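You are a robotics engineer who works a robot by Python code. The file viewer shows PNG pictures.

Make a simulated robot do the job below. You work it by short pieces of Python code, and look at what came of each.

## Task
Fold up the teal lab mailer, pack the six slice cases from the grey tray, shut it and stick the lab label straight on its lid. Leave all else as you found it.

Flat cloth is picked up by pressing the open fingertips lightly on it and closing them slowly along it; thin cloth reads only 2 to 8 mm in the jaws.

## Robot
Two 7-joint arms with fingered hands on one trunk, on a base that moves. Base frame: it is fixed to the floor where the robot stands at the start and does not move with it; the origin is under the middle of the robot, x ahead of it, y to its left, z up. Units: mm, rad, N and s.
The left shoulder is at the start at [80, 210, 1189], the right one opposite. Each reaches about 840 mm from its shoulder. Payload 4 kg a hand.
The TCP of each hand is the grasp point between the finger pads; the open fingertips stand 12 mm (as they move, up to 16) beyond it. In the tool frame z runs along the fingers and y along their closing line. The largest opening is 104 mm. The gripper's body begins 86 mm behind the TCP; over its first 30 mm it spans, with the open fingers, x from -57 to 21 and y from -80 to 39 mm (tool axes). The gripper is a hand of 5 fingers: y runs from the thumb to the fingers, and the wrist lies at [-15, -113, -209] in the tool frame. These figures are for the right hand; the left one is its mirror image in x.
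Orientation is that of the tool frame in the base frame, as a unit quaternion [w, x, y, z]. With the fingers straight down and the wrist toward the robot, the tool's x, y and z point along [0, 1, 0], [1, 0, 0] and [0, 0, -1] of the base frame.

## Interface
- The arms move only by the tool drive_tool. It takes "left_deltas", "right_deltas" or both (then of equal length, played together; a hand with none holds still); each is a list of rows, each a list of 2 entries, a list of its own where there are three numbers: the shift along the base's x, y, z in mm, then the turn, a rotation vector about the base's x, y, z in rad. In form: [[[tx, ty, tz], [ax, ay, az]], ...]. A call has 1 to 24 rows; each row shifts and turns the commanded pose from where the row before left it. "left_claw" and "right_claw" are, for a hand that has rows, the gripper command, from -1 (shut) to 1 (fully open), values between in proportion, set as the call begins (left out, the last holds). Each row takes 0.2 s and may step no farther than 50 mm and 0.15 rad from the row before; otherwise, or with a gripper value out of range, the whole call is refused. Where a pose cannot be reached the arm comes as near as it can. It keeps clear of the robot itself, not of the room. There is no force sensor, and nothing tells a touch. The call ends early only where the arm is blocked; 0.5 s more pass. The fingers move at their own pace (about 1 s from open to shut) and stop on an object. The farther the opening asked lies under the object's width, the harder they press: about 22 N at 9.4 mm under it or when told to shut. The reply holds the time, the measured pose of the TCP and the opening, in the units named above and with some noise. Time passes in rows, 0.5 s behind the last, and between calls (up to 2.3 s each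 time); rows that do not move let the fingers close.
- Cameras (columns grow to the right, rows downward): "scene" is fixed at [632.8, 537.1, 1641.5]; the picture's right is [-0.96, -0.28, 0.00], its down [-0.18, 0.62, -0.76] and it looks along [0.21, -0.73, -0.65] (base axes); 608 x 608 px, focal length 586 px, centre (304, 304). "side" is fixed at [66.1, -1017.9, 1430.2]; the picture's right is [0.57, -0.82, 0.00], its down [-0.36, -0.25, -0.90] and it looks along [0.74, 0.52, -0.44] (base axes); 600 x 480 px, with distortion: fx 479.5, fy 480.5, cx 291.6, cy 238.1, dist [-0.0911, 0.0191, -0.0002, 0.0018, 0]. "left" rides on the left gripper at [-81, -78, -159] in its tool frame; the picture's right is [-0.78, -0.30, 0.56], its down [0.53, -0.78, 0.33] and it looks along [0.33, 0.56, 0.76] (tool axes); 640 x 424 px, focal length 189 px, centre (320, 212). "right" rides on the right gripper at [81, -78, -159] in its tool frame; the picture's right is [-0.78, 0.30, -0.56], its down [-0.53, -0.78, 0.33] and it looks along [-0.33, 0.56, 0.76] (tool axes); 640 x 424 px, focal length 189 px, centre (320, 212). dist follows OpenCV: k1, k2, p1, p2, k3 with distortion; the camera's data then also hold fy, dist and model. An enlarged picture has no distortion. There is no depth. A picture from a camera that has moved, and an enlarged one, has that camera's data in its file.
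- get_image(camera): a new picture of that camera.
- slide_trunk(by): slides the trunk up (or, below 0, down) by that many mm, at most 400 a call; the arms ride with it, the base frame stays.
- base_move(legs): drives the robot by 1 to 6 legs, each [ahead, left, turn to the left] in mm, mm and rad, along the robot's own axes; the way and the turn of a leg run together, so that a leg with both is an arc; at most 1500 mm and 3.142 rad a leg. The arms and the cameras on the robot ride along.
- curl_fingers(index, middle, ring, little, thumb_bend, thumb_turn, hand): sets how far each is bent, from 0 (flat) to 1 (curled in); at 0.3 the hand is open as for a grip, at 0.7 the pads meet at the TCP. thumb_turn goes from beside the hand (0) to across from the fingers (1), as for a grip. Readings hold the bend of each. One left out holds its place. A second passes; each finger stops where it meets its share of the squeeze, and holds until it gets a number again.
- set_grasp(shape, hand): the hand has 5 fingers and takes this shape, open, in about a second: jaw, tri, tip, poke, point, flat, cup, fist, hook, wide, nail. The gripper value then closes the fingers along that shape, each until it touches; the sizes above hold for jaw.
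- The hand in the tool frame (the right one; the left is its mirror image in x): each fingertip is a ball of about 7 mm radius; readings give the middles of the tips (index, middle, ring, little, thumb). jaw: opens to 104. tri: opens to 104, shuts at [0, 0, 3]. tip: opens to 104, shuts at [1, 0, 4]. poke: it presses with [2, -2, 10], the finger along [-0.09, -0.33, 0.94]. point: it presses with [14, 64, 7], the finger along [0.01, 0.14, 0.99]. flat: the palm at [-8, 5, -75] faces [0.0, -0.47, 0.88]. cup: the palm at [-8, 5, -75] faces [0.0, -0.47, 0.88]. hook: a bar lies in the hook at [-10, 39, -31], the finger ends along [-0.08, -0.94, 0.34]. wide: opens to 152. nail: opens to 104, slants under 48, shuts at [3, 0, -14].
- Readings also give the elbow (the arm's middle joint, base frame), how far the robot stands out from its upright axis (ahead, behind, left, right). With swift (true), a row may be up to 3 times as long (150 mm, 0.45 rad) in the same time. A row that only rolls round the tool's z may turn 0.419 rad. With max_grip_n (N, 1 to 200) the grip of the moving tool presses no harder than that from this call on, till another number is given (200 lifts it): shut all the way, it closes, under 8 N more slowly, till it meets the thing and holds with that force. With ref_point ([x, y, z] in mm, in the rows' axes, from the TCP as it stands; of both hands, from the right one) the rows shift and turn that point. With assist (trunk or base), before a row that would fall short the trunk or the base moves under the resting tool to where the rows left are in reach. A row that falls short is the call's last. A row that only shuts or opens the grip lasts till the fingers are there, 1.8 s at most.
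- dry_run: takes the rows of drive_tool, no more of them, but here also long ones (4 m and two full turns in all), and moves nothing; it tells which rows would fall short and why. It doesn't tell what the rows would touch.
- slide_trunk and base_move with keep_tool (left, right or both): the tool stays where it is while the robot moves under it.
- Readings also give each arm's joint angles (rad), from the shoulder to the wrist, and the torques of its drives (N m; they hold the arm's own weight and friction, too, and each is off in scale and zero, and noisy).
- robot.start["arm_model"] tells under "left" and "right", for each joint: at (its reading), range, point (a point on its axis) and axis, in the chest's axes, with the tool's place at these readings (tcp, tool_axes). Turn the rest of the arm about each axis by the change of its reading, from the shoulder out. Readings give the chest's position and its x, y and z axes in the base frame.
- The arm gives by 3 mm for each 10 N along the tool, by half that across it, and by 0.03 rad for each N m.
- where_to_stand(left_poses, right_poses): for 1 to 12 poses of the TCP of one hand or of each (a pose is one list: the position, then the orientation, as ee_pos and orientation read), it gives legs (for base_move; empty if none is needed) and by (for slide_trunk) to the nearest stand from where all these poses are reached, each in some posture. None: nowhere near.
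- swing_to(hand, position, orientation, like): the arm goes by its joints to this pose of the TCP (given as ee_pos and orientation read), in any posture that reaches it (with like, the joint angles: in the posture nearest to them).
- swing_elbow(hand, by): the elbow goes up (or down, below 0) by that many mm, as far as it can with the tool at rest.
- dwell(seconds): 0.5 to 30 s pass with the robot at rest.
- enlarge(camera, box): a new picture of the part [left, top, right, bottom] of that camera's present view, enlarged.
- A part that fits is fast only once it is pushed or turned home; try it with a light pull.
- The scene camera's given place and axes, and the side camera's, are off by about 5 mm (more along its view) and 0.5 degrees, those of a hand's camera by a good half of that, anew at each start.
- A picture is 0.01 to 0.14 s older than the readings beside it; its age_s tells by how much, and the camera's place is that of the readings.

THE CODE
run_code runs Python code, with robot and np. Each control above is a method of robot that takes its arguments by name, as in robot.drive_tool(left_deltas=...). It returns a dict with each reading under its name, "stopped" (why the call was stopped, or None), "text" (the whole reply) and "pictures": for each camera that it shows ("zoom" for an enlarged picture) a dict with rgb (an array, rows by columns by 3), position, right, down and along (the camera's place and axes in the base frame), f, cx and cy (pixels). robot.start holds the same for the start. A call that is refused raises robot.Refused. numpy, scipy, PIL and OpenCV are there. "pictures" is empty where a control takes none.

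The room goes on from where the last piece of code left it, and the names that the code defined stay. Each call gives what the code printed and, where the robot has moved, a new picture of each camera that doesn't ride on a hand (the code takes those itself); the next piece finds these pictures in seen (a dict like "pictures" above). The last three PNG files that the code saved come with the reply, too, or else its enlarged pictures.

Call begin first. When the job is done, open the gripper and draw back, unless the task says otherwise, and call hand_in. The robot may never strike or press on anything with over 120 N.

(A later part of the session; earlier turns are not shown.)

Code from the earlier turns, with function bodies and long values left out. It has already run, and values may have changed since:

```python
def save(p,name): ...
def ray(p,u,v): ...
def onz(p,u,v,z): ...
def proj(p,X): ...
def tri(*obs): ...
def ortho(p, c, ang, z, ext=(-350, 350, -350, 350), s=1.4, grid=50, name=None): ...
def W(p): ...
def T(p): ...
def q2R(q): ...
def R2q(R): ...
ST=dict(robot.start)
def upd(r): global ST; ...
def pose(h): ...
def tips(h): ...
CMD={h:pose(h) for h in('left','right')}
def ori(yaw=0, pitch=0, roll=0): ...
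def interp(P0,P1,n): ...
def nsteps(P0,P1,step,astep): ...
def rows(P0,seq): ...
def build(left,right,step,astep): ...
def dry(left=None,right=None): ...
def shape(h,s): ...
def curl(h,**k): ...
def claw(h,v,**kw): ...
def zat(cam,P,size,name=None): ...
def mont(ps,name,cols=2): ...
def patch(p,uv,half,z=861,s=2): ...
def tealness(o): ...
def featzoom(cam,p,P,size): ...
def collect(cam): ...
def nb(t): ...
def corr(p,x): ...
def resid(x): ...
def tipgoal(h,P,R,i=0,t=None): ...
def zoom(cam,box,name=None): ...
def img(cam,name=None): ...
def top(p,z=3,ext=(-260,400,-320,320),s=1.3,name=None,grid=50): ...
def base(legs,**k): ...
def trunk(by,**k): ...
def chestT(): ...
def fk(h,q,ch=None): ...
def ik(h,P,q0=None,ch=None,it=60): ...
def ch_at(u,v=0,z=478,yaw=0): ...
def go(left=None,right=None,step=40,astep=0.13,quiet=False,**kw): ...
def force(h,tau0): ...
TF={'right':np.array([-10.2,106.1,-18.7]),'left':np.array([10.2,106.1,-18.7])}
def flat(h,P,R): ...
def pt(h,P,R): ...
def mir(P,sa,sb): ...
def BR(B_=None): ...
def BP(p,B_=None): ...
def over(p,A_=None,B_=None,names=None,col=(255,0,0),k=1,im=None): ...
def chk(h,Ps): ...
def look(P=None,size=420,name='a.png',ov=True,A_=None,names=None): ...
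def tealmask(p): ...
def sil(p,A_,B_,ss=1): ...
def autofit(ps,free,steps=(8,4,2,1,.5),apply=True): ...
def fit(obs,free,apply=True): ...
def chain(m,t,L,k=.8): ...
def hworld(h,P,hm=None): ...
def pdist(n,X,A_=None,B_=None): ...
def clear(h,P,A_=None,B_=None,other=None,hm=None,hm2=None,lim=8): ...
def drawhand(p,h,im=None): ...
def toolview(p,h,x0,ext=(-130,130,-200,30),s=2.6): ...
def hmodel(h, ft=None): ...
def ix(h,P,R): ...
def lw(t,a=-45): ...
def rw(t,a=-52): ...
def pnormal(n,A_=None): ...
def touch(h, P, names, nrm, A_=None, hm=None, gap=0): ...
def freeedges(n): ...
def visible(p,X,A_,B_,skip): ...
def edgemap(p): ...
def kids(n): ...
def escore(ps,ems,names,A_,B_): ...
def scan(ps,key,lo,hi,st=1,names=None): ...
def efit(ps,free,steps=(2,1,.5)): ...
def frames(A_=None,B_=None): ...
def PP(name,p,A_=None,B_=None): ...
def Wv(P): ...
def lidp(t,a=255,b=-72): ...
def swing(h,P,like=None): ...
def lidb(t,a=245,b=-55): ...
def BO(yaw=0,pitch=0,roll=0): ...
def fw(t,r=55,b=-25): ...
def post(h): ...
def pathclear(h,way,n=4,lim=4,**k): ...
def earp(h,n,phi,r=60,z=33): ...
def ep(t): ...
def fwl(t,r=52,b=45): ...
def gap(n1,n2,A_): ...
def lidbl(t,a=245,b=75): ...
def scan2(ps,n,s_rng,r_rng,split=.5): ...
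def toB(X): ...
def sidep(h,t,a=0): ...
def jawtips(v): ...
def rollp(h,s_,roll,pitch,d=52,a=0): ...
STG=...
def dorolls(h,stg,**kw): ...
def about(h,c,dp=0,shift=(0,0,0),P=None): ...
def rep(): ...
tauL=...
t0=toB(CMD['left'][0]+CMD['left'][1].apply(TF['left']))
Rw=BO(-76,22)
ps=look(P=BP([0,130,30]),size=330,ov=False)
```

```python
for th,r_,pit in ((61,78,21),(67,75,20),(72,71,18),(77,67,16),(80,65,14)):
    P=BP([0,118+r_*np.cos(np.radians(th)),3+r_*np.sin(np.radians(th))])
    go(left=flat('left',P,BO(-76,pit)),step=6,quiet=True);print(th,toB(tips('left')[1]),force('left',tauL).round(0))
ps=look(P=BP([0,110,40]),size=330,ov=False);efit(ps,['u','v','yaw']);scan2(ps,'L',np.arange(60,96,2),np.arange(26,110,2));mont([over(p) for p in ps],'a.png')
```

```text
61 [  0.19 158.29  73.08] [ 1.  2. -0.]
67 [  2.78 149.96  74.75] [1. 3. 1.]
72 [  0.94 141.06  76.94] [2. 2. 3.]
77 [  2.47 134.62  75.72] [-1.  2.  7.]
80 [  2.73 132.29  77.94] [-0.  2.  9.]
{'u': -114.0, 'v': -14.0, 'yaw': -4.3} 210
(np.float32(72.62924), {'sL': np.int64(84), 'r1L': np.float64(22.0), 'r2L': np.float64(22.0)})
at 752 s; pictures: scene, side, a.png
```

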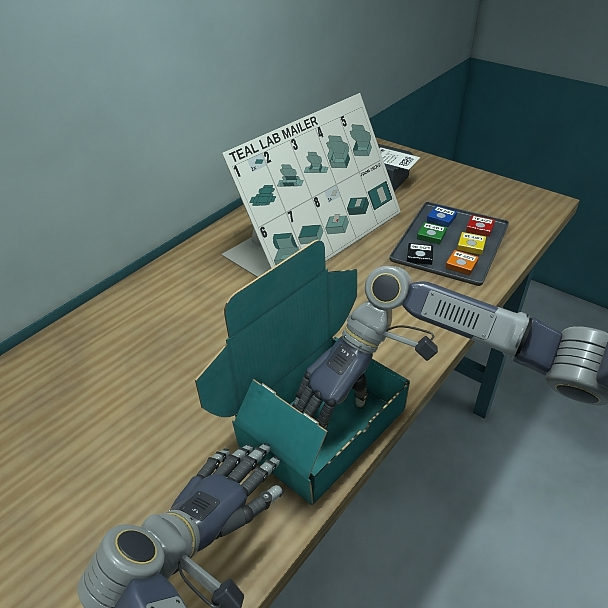

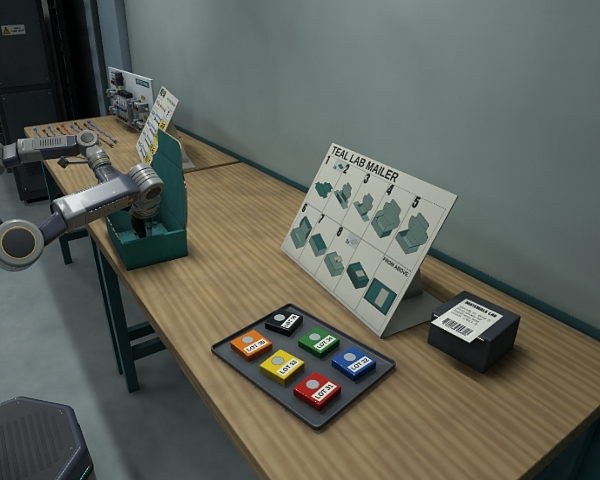

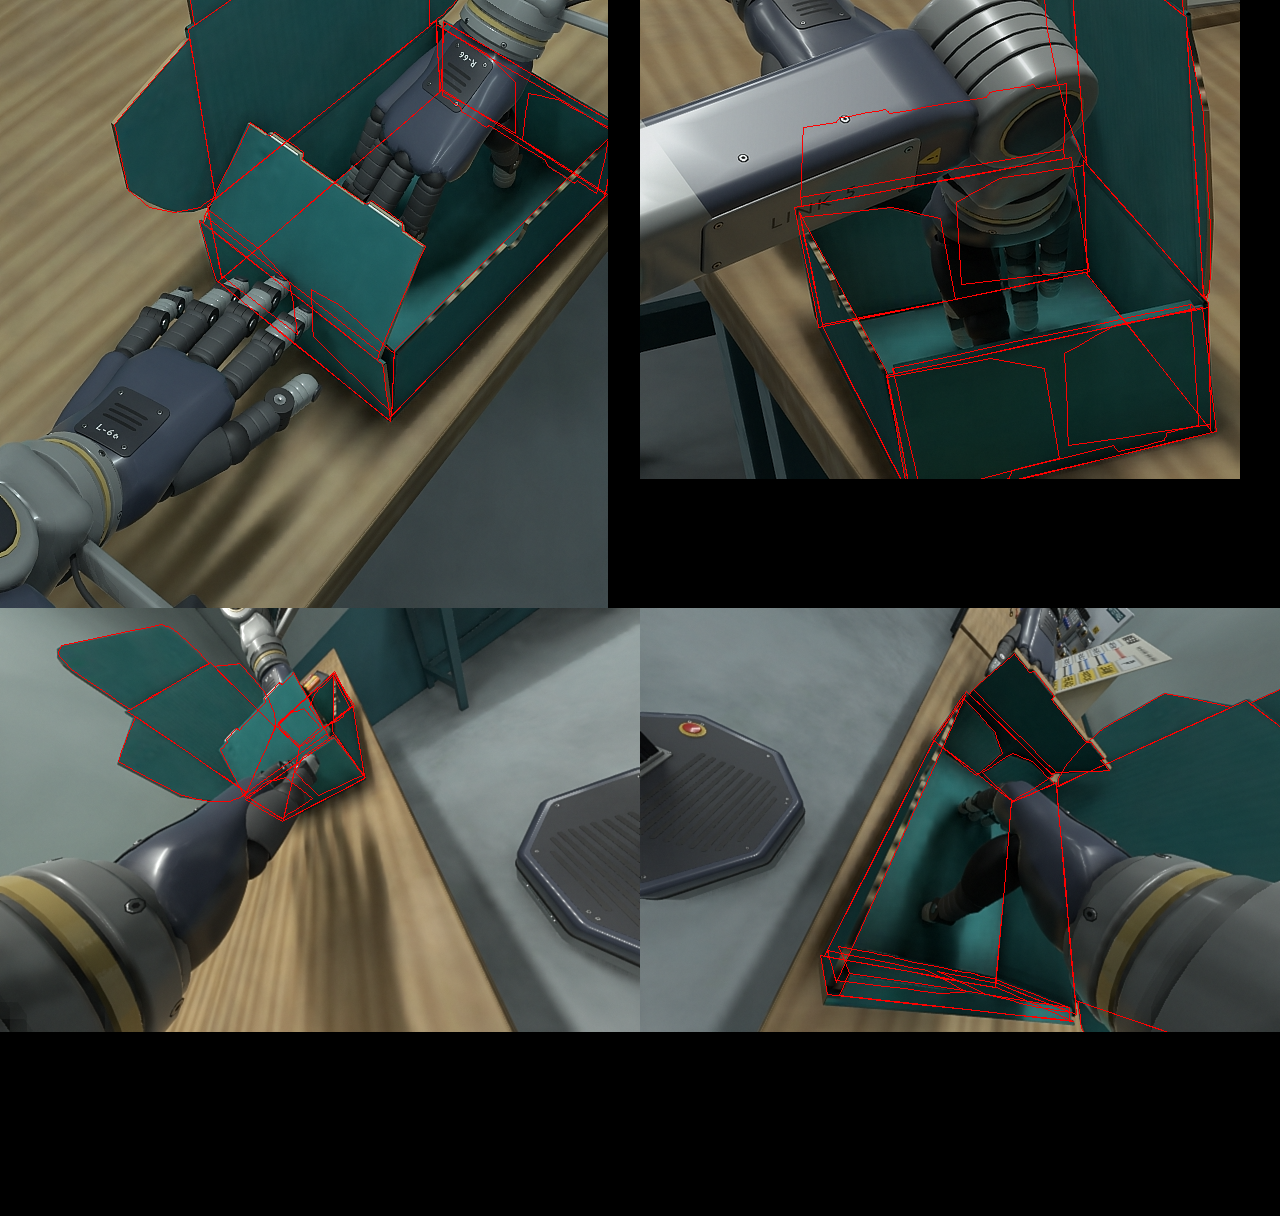

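```python
go(left=[flat('left',BP([0,130,76]),BO(-76,14)),flat('left',BP([0,124,78]),BO(-76,14))],step=5,quiet=True);print(toB(tips('left')[1]),force('left',tauL).round(0))
upd(robot.dwell(seconds=10))
go(left=[flat('left',BP([0,140,84]),BO(-76,14)),flat('left',BP([0,175,110]),BO(-80,10))],step=8,quiet=True)
ps=look(P=BP([0,110,40]),size=330,ov=False);efit(ps,['u','v','yaw']);scan2(ps,'L',np.arange(50,96,2),np.arange(26,110,2))
Rh=BO(85,0)
way=[(CMD['right'][0]+[0,0,25],None),(BP([-10,-35,45]),Rh),(BP([-10,-38,100]),Rh),(BP([-10,-99,100]),Rh),(BP([-10,-99,20]),Rh)]
if not [x for x in pathclear('right',way[1:]) if 'base' not in x and 'TABLE' not in x]:
    go(right=way,step=25);tauR=np.array(ST['right_joint torques'])
    go(right=(BP([-10,-99,1]),Rh),step=6);print(force('right',tauR))
ps=look(P=BP([0,40,40]),size=400,ov=False);efit(ps,['u','v','yaw']);scan2(ps,'L',np.arange(50,96,2),np.arange(26,110,2))
mont([over(p) for p in ps],'a.png')
```

```text
[  3.05 131.12  78.17] [-1.  4.  9.]
{'u': -114.0, 'v': -14.0, 'yaw': -4.3} 209
(np.float32(63.85929), {'sL': np.int64(64), 'r1L': np.float64(23.0), 'r2L': np.float64(23.0)})
path: ['[0] base:miT -2, TABLE:miT 1', '[3] sR:th1 3, r1R:th1 3']
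{'u': -113.5, 'v': -14.0, 'yaw': -4.2} 300
(np.float32(67.90946), {'sL': np.int64(66), 'r1L': np.float64(21.0), 'r2L': np.float64(21.0)})
at 771 s; pictures: scene, side, a.png
```

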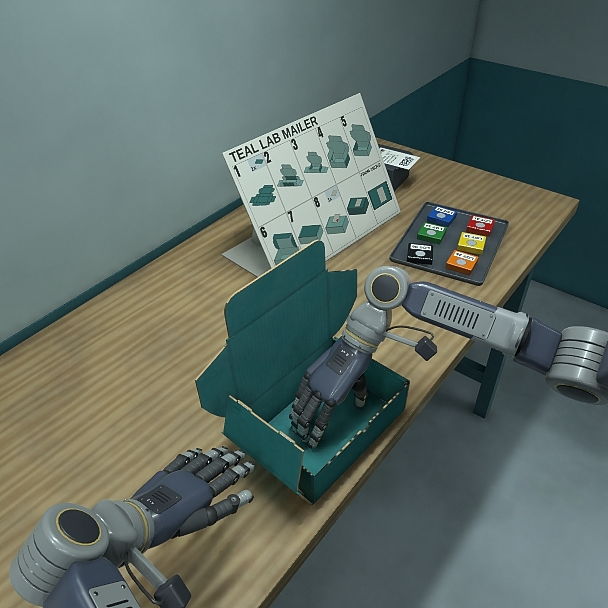

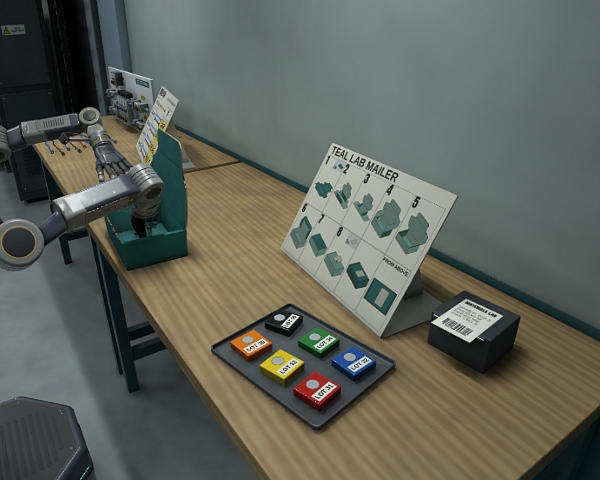

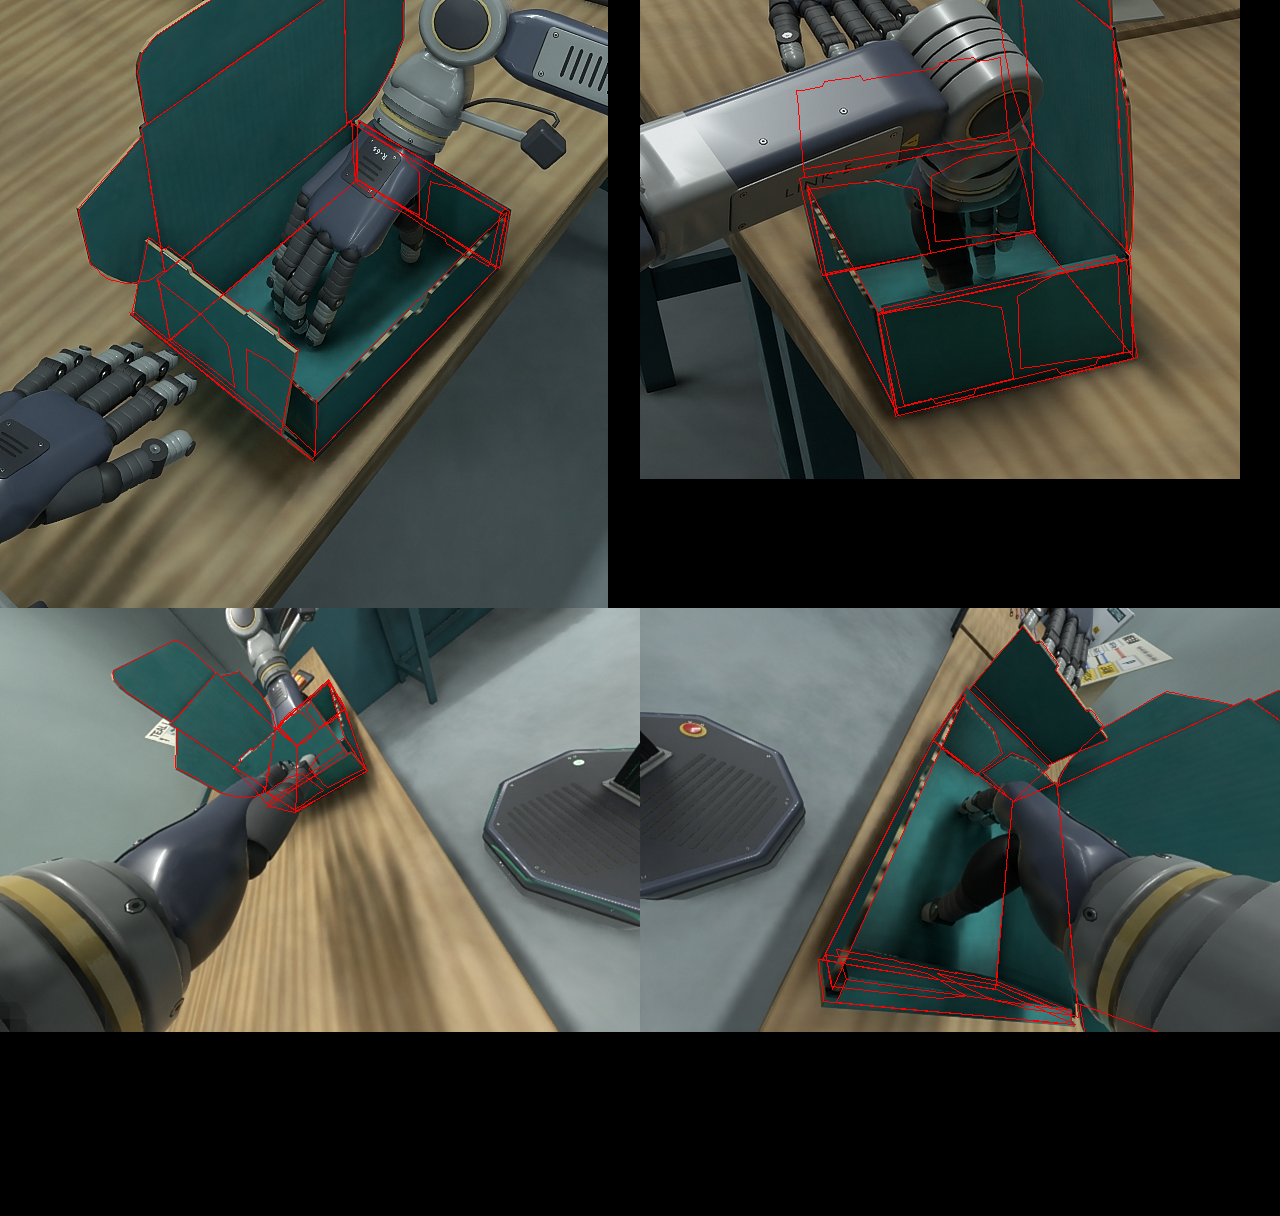

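```python
way=[(CMD['right'][0]+[0,0,25],None),(BP([-10,-35,45]),Rh),(BP([-10,-38,100]),Rh),(BP([-10,-103,100]),Rh),(BP([-10,-103,20]),Rh)]
go(right=way,step=25);tauR=np.array(ST['right_joint torques'])
go(right=(BP([-10,-103,1]),Rh),step=6);print(force('right',tauR))
def rollf(s_,roll,pit,d=45,off=8.5,a=0):
    A_={'sL':s_,'r1L':roll/2,'r2L':roll/2};return flat('left',PP('r2L',[a,196+d,-off],A_),BO(-84,pit)),A_
SF=[(66,42,10),(78,43,8),(89,45,5),(89,58,2),(89,72,0),(89,86,-4),(89,100,-8),(89,112,-14),(89,120,-18)]
for st in SF:
    P,A_=rollf(*st);q,e,a=ik('left',P);print(st,toB(P[0]+P[1].apply(TF['left'])),round(e),q.round(2),clear('left',P,A_),'|',clear('right',CMD['right'],A_))
ps=look(P=BP([0,40,40]),size=400,ov=False);efit(ps,['u','v','yaw']);scan2(ps,'L',np.arange(50,96,2),np.arange(26,110,2))
mont([over(p) for p in ps],'a.png')
```

```text
right at [-131.54 -116.13   18.1 ] err [-0.52 -0.14 -1.9 ] aerr [-0.1 -0.1  0.2] w 102.2
right at [-131.05 -115.73   10.5 ] err [-0.04  0.26  9.5 ] aerr [ 2.1 -1.2 -0. ] w 95.4
[-1.93 -4.03 22.22]
(66, 42, 10) [ -0.   141.6  118.73] 0 [ 0.67  0.95 -1.11  1.15  1.6  -1.4  -1.28] r2L:miT 1 | base:riT -8, eFR:th1 6, sR:th1 -1, r1R:th1 -1, r2R:th1 4, TABLE:thT -8
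(78, 43, 8) [ -0.  115.9 120.8] 0 [ 0.63  0.96 -1.13  1.19  1.57 -1.37 -1.19] r2L:miT 1 | base:riT -8, eFR:th1 6, sR:th1 -1, r1R:th1 -1, r2R:th1 4, TABLE:thT -8
(89, 45, 5) [  0.    91.72 117.31] 0 [ 0.57  0.99 -1.15  1.21  1.52 -1.34 -1.1 ] r2L:miT 1 | base:riT -8, eFR:th1 6, sR:th1 -1, r1R:th1 -1, r2R:th1 4, TABLE:thT -8
(89, 58, 2) [  0.    83.09 110.37] 0 [ 0.54  1.01 -1.17  1.22  1.49 -1.34 -1.05] r2L:miT 1 | base:riT -8, eFR:th1 6, sR:th1 -1, r1R:th1 -1, r2R:th1 4, TABLE:thT -8
(89, 72, 0) [ -0.    75.74 101.  ] 0 [ 0.51  1.02 -1.19  1.22  1.46 -1.33 -1.02] r2L:miT 1 | base:riT -8, eFR:th1 6, sR:th1 -1, r1R:th1 -1, r2R:th1 4, TABLE:thT -8
(89, 86, -4) [ 0.   70.81 90.21] 0 [ 0.47  1.05 -1.22  1.21  1.42 -1.33 -0.96] r2L:miT 0 | base:riT -8, eFR:th1 6, sR:th1 -1, r1R:th1 -1, r2R:th1 4, TABLE:thT -8
(89, 100, -8) [ 0.   68.57 78.61] 0 [ 0.44  1.07 -1.24  1.2   1.38 -1.34 -0.91] r2L:miT 0 | base:riT -8, eFR:th1 6, sR:th1 -1, r1R:th1 -1, r2R:th1 4, TABLE:thT -8
(89, 112, -14) [ 0.   68.87 68.53] 0 [ 0.38  1.12 -1.28  1.19  1.34 -1.38 -0.84] r2L:miT 0 | base:riT -8, eFR:th1 6, sR:th1 -1, r1R:th1 -1, r2R:th1 4, TABLE:thT -8
(89, 120, -18) [ 0.   70.2  61.95] 0 [ 0.35  1.15 -1.3   1.17  1.31 -1.41 -0.8 ] r2L:miT 0 | base:riT -8, eFR:th1 6, sR:th1 -1, r1R:th1 -1, r2R:th1 4, TABLE:thT -8
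{'u': -113.5, 'v': -14.0, 'yaw': -4.2} 292
(np.float32(72.599655), {'sL': np.int64(66), 'r1L': np.float64(20.0), 'r2L': np.float64(20.0)})
at 778 s; pictures: scene, side, a.png
```

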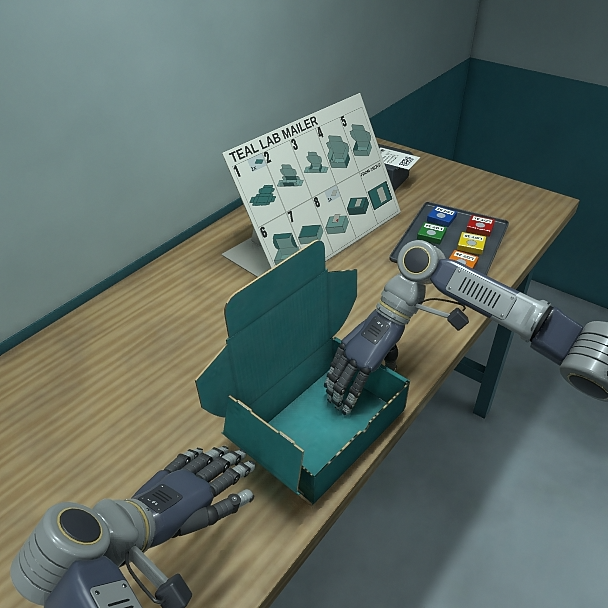

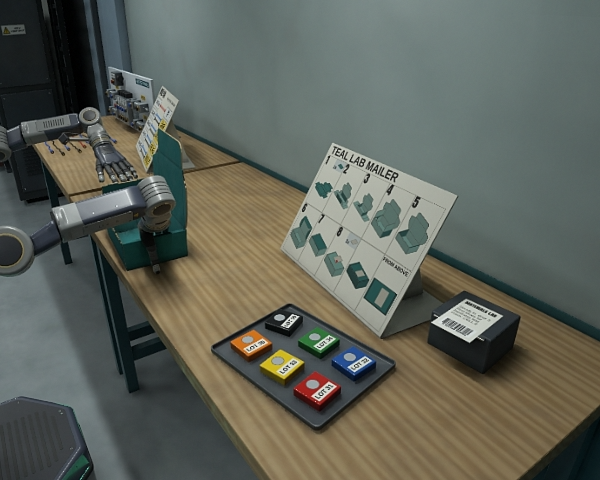

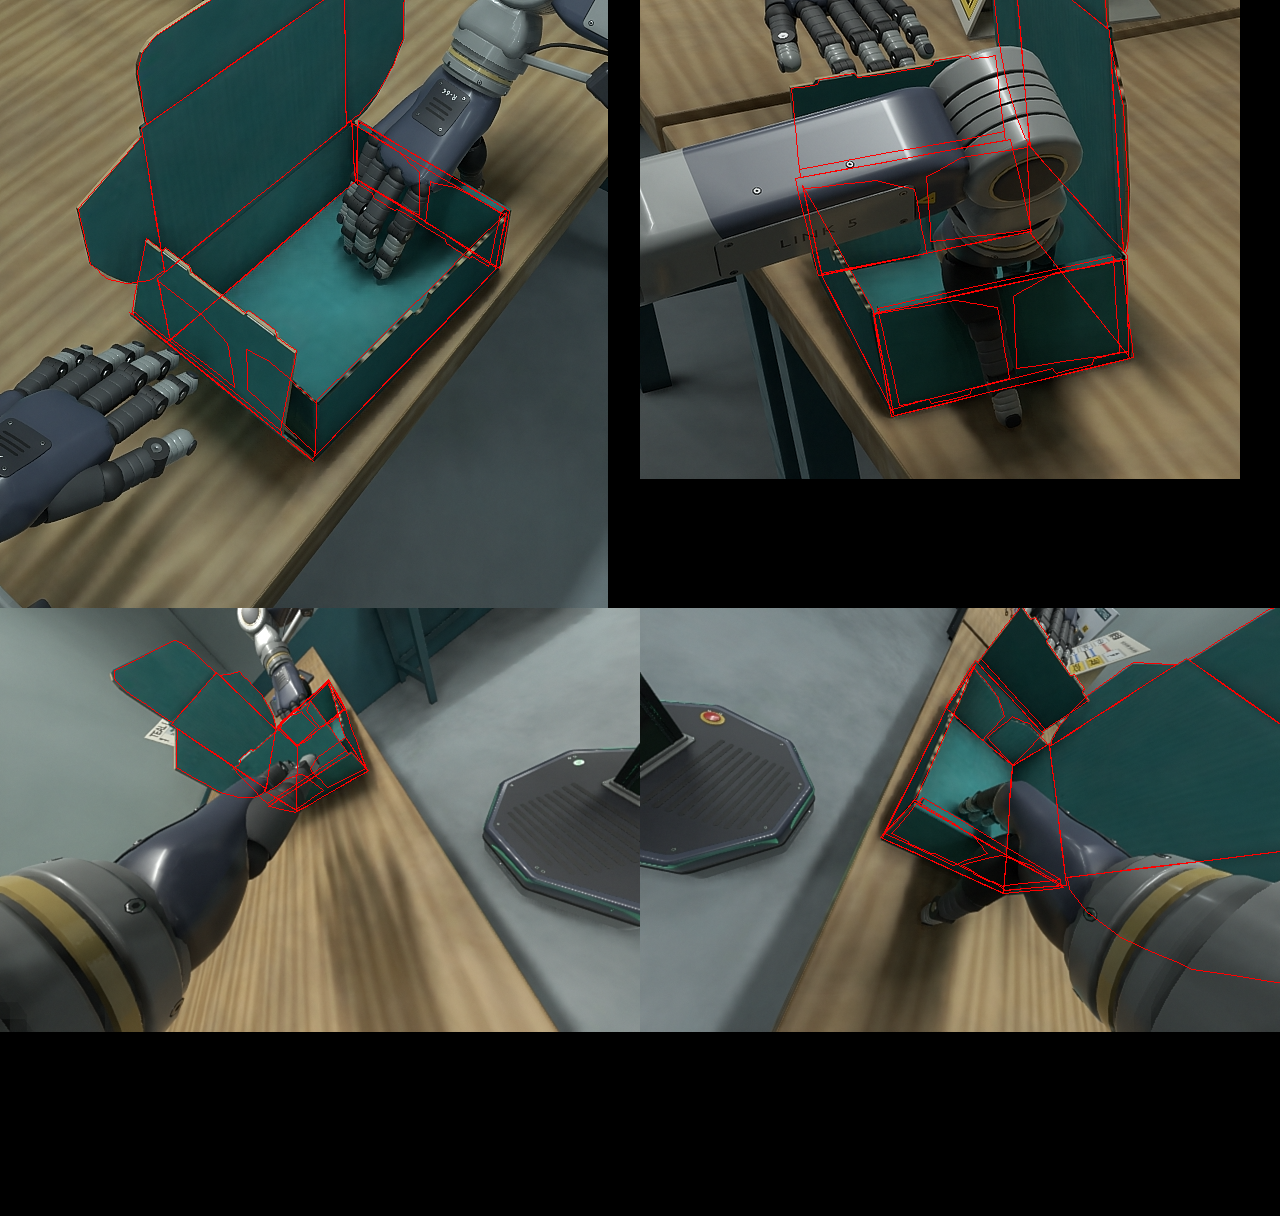

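```python
tauL=np.array(ST['left_joint torques'])
go(left=flat('left',BP([0,156,122]),BO(-84,10)),step=15,quiet=True)
for st in SF[:6]:
    P,A_=rollf(*st);go(left=P,step=7,quiet=True);print(st,toB(tips('left')[1]),force('left',tauL).round(0))
ps=look(P=BP([0,80,50]),size=330,ov=False);efit(ps,['u','v','yaw']);scan2(ps,'L',np.arange(70,96,2),np.arange(50,120,2))
mont([over(p) for p in ps],'a.png')
```

```text
(66, 42, 10) [  0.15 141.18 118.77] [ 1. -0. -1.]
(78, 43, 8) [  0.82 117.82 119.29] [ 1.  0. -1.]
(89, 45, 5) [  3.18  91.35 119.87] [ 0. -2.  0.]
(89, 58, 2) [  1.85  86.42 106.02] [ 1. -1.  1.]
(89, 72, 0) [  1.75  73.15 104.72] [ 0. -2.  2.]
(89, 86, -4) [ 1.37 71.11 93.21] [-1. -3.  3.]
{'u': -114.0, 'v': -13.5, 'yaw': -4.3} 214
(np.float32(54.197224), {'sL': np.int64(90), 'r1L': np.float64(39.0), 'r2L': np.float64(39.0)})
at 789 s; pictures: scene, side, a.png
```

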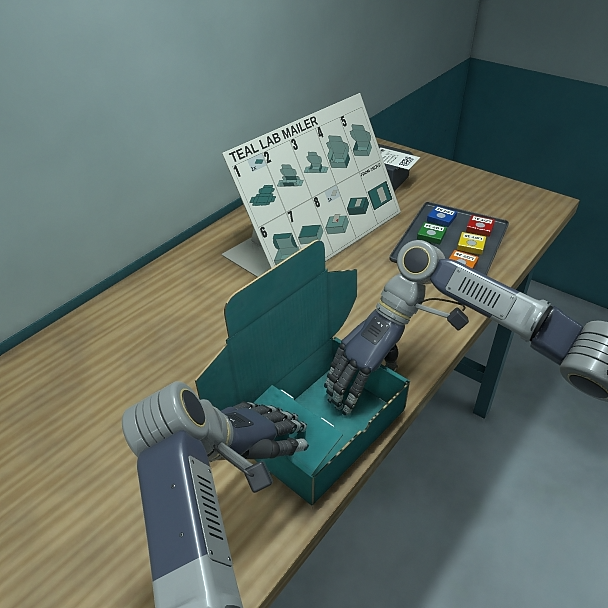

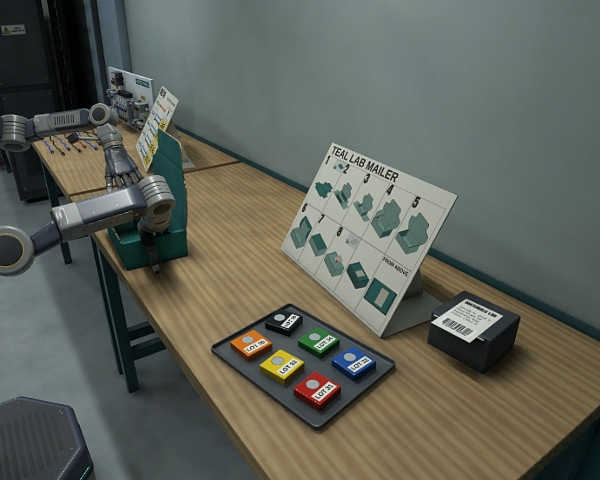

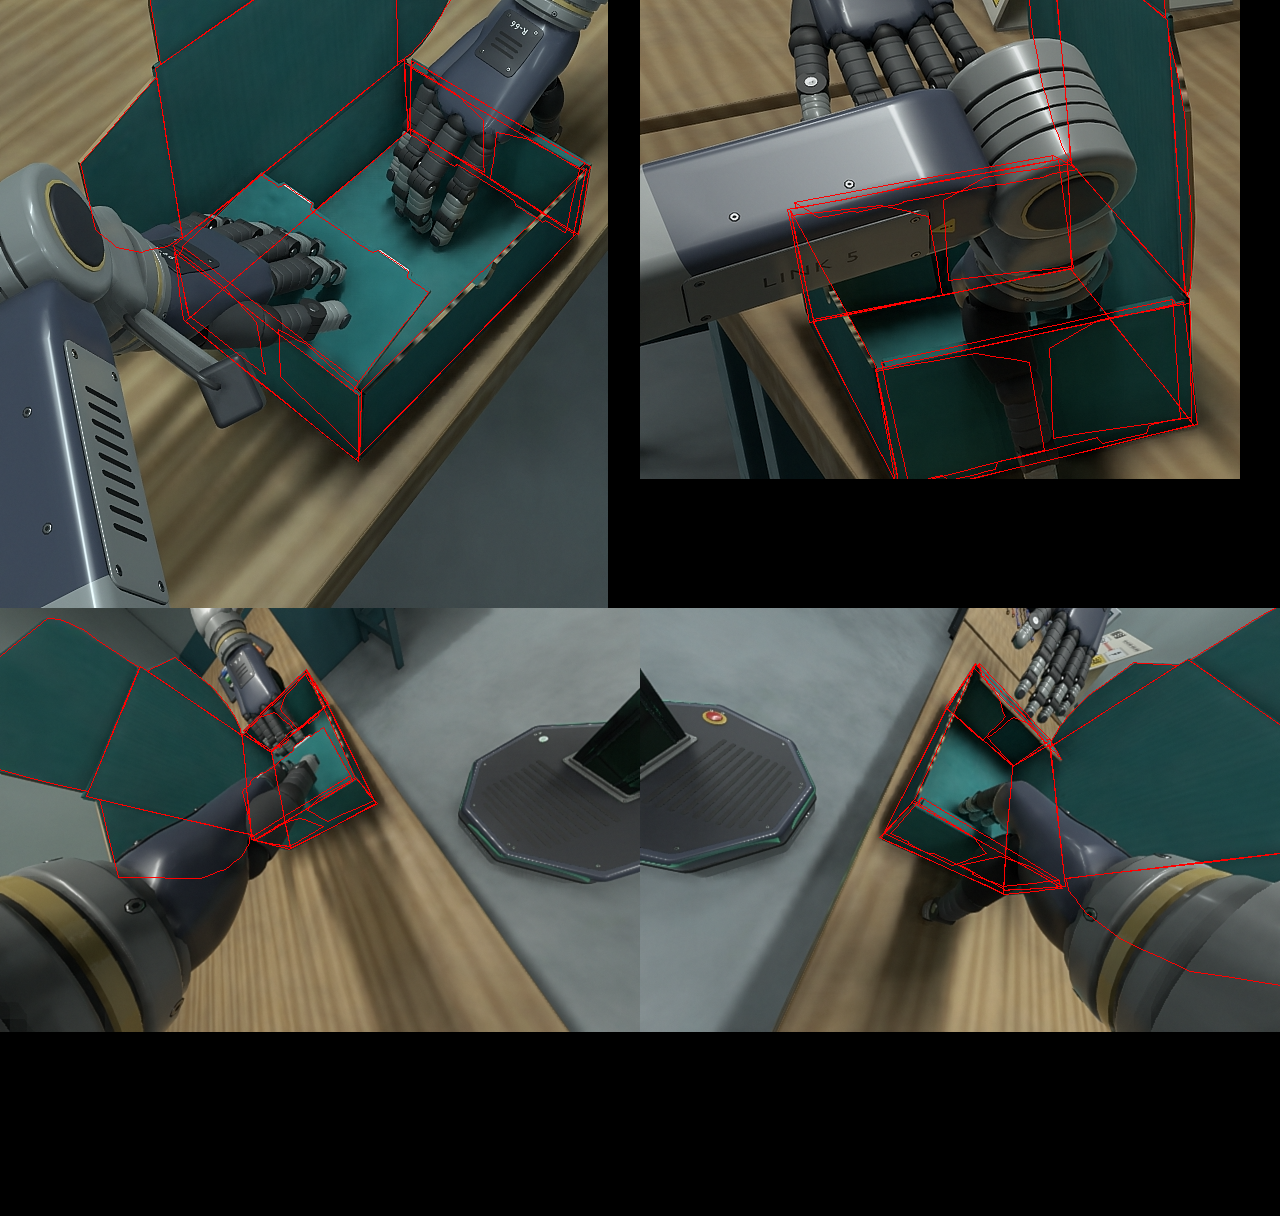

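```python
for st in SF[6:]+[(89,128,-22)]:
    P,A_=rollf(*st);go(left=P,step=6,quiet=True);print(st,toB(tips('left')[1]),force('left',tauL).round(0))
ps=look(P=BP([0,80,50]),size=330,ov=False);efit(ps,['u','v','yaw']);scan2(ps,'L',np.arange(70,96,2),np.arange(80,140,2))
mont([over(p) for p in ps],'a.png')
```

```text
(89, 100, -8) [ 1.89 70.25 80.83] [-2. -0.  3.]
(89, 112, -14) [ 1.56 69.17 71.77] [-3. -2.  3.]
(89, 120, -18) [ 1.52 72.23 63.07] [-3. -2.  2.]
(89, 128, -22) [ 2.19 72.89 57.05] [-5. -2.  3.]
{'u': -113.0, 'v': -12.5, 'yaw': -4.3} 187
(np.float32(44.205894), {'sL': np.int64(92), 'r1L': np.float64(59.0), 'r2L': np.float64(59.0)})
at 794 s; pictures: scene, side, a.png
```

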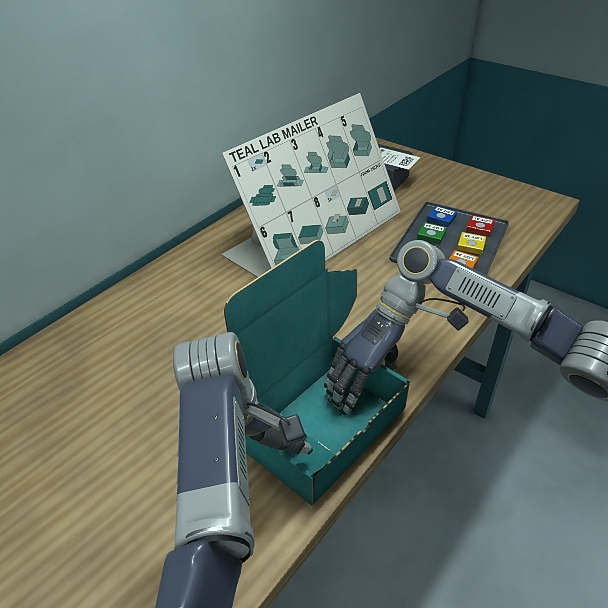

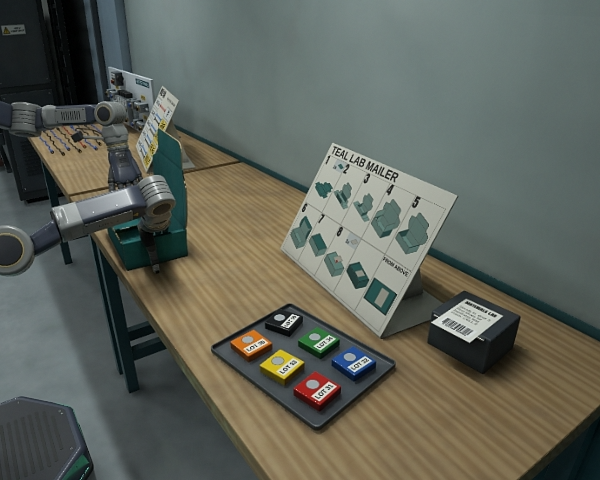

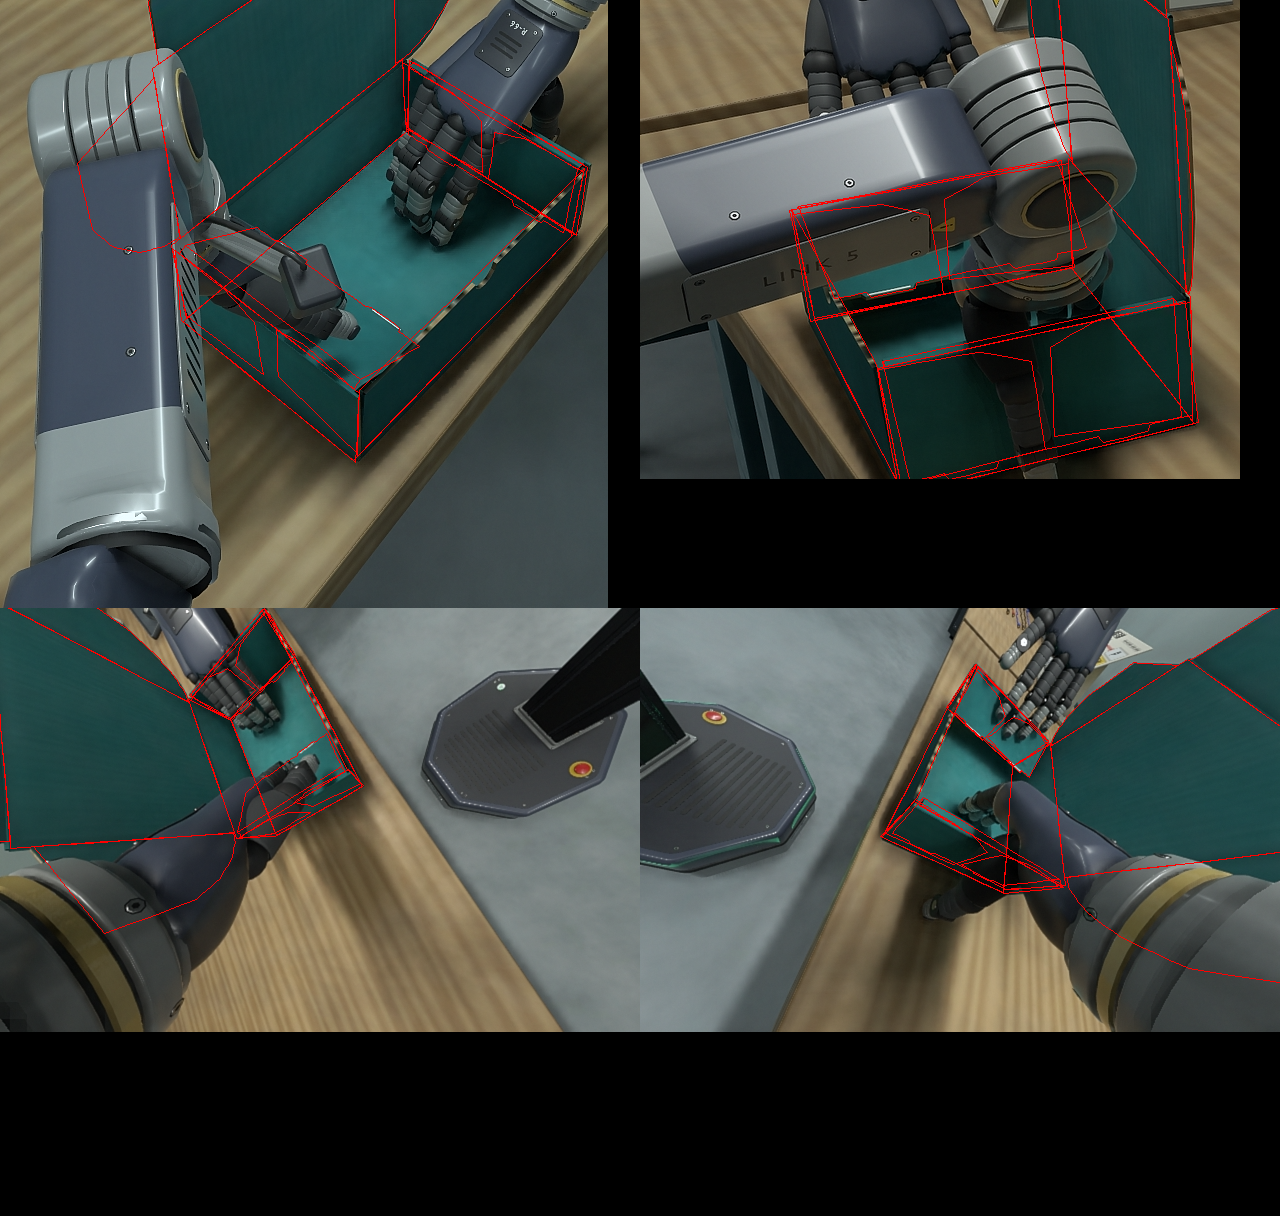

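```python
P,A_=rollf(89,136,-26);print(clear('left',P,A_));go(left=P,step=6,quiet=True);print(toB(tips('left')[1]),force('left',tauL).round(0))
upd(robot.dwell(seconds=6))
go(left=[rollf(89,112,-14)[0],rollf(85,90,-4)[0],flat('left',BP([0,85,130]),BO(-88,10)),(BP([-5,140,150]),BO(-90,20))],step=15,quiet=True)
shape('left','jaw');claw('left',1);upd(robot.dwell(seconds=.5))
ps=look(P=BP([0,80,50]),size=330,ov=False);efit(ps,['u','v','yaw']);scan2(ps,'L',np.arange(56,96,2),np.arange(70,140,2))
mont([over(p) for p in ps],'a.png')
for st in STG:
    P,v,A_=rollp('left',*st);q,e,a=ik('left',P);print(st,round(v,2),toB(P[0]),round(e),clear('left',P,A_,hm=hmodel('left',jawtips(v))))
```

```text
r1L:liT 6, r2L:miT 0
[ 1.83 74.53 52.09] [-6. -4.  3.]
{'u': -114.0, 'v': -13.5, 'yaw': -4.0} 220
(np.float32(41.56456), {'sL': np.int64(72), 'r1L': np.float64(50.0), 'r2L': np.float64(50.0)})
(62, 92, 27) -0.02 [-11.21 137.21  91.07] 0 sL:thT 8, r1L:thT 7, r2L:miT 0
(70, 96, 26) 0.0 [-11.2  122.27  85.46] 0 sL:thT 1, r1L:thT 1, r2L:miT -0
(80, 96, 22) 0.0 [-11.2  107.01  81.55] 0 sL:thT -0, r1L:thT 1, r2L:miT -0
(89, 96, 18) 0.04 [-11.16  95.41  75.51] 0 sL:thT 0, r1L:th3 5, r2L:miT -0
(90, 108, 13) 0.02 [-11.18  93.92  66.13] 0 sL:thT 1, r1L:th3 8, r2L:miT 0
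(90, 120, 8) -0.06 [-11.24  94.47  58.01] 0 sL:thT -0, r2L:miT -0
(90, 132, 3) -0.14 [-11.29  97.11  50.21] 0 sL:thT 0, r2L:miT 0
(90, 144, 0) -0.26 [-11.37 100.8   42.23] 0 sL:thT 0, r2L:ixT -0
(90, 156, 0) -0.42 [-11.24 104.95  34.7 ] 0 sL:thT 0, r2L:miT 0
(90, 166, 0) -0.58 [-11.03 108.57  30.06] 0 sL:thT 0, r2L:miT 0
(90, 174, 0) -0.72 [-10.52 111.74  27.33] 0 eFL:miT 2, sL:thT -0, r2L:miT 0
(90, 180, 0) -0.8 [-10.2 115.   25.9] 0 eFL:ixT -3, eKL:miT 5, sL:thT 1, r2L:ixT -0
at 808 s; pictures: scene, side, a.png
```

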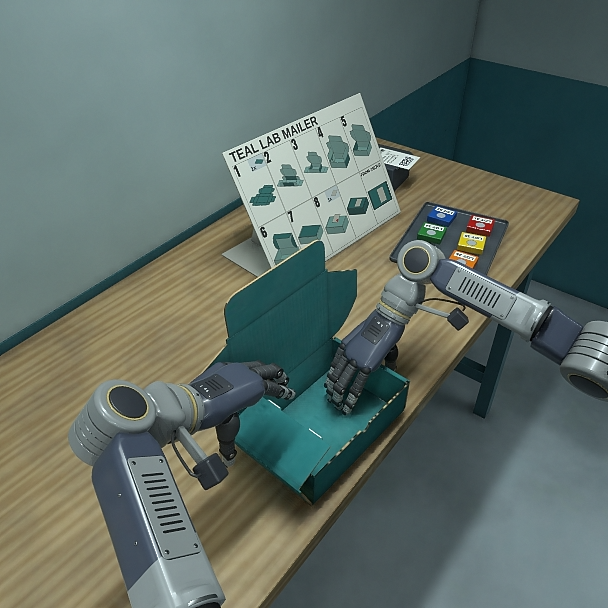

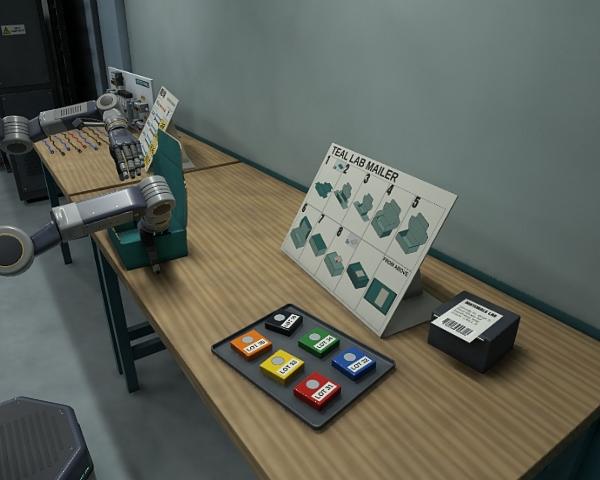

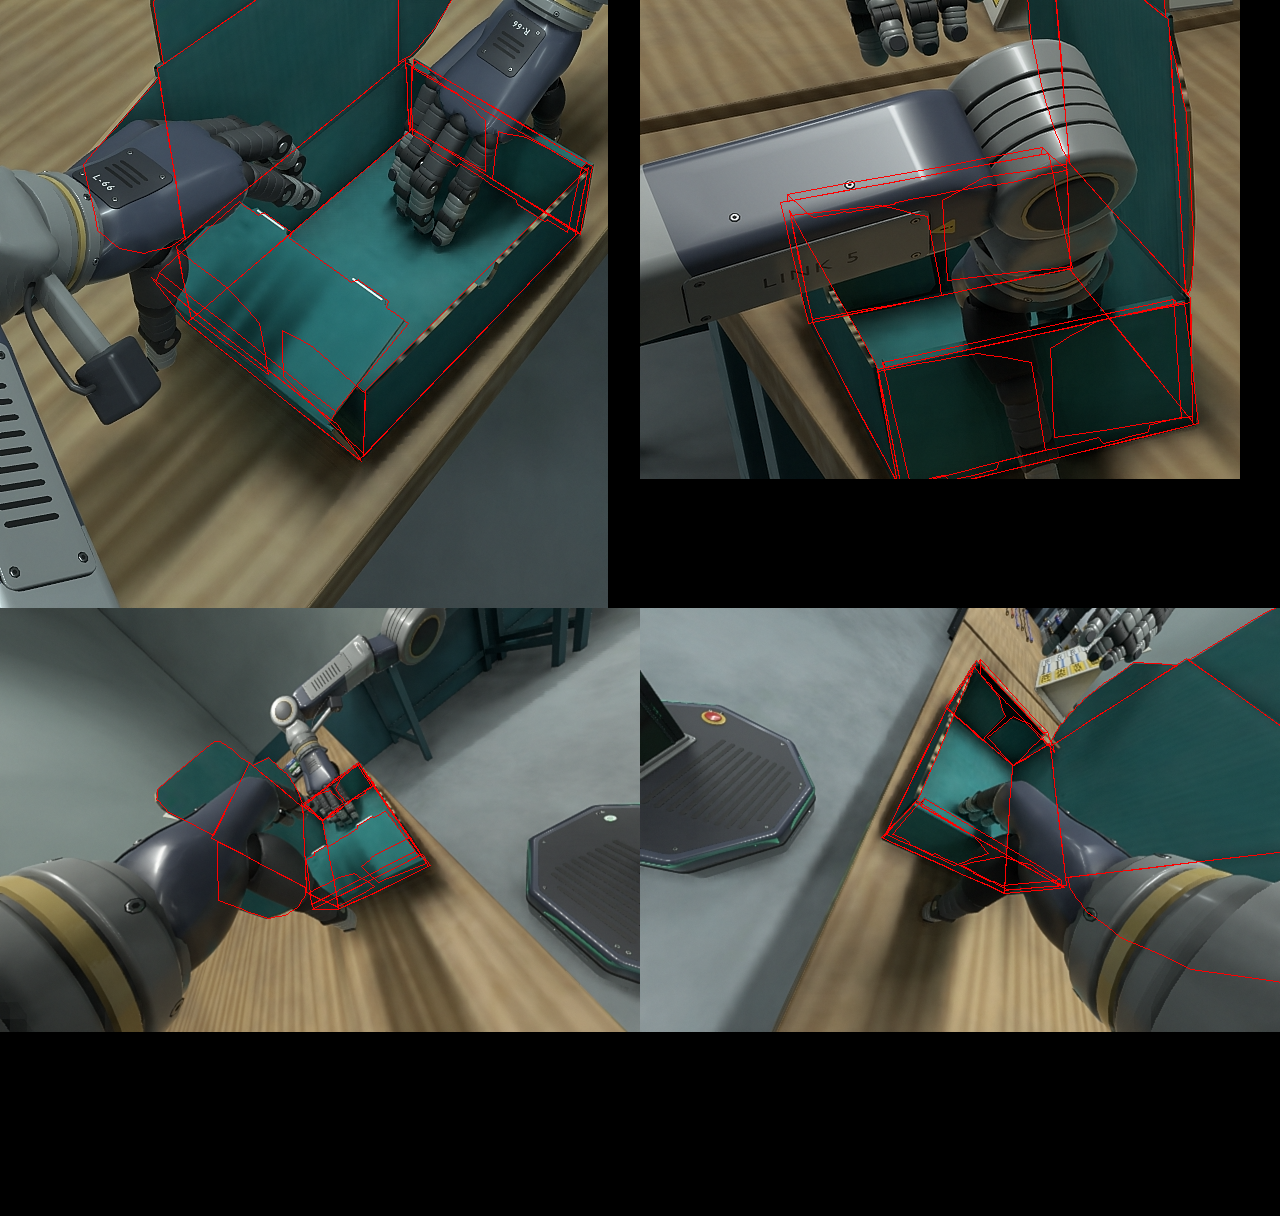

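```python
P,v,A_=rollp('left',*STG[0])
go(left=(P[0]+[0,3,25],P[1]),left_claw=.15,max_grip_n=200,step=12,quiet=True)
dorolls('left',STG[:7])
ps=look(P=BP([0,80,50]),size=330,ov=False);efit(ps,['u','v','yaw']);scan2(ps,'L',np.arange(76,96,2),np.arange(100,160,2))
mont([over(p) for p in ps],'a.png')
```

```text
(62, 92, 27) -0.02 err [-0.25  1.31 -0.47] w 51.4 mi [ -0.27 107.7  102.45] th [-11.92 166.06  73.12]
(70, 96, 26) 0.0 err [2.3  0.29 1.04] w 51.2 mi [ 2.4  91.7  97.69] th [ -9.37 151.84  68.87]
(80, 96, 22) 0.0 err [0.56 0.51 1.55] w 52.3 mi [ 0.61 75.83 92.13] th [-10.45 139.1   67.47]
(89, 96, 18) 0.04 err [ 1.31  0.18 -1.31] w 53.5 mi [ 1.05 62.1  80.15] th [ -9.67 128.29  60.93]
(90, 108, 13) 0.02 err [ 2.06  0.31 -0.43] w 53.4 mi [ 1.65 60.36 68.8 ] th [ -8.81 127.98  55.25]
(90, 120, 8) -0.06 err [1.33 3.1  1.49] w 44.6 mi [ 0.19 67.17 61.01] th [ -9.85 125.83  52.35]
(90, 132, 3) -0.14 err [ 2.43 -0.24  0.19] w 44.9 mi [ 1.49 66.55 49.28] th [ -8.9  126.53  45.75]
{'u': -114.0, 'v': -13.5, 'yaw': -4.3} 216
(np.float32(47.969666), {'sL': np.int64(92), 'r1L': np.float64(64.0), 'r2L': np.float64(64.0)})
at 820 s; pictures: scene, side, a.png
```

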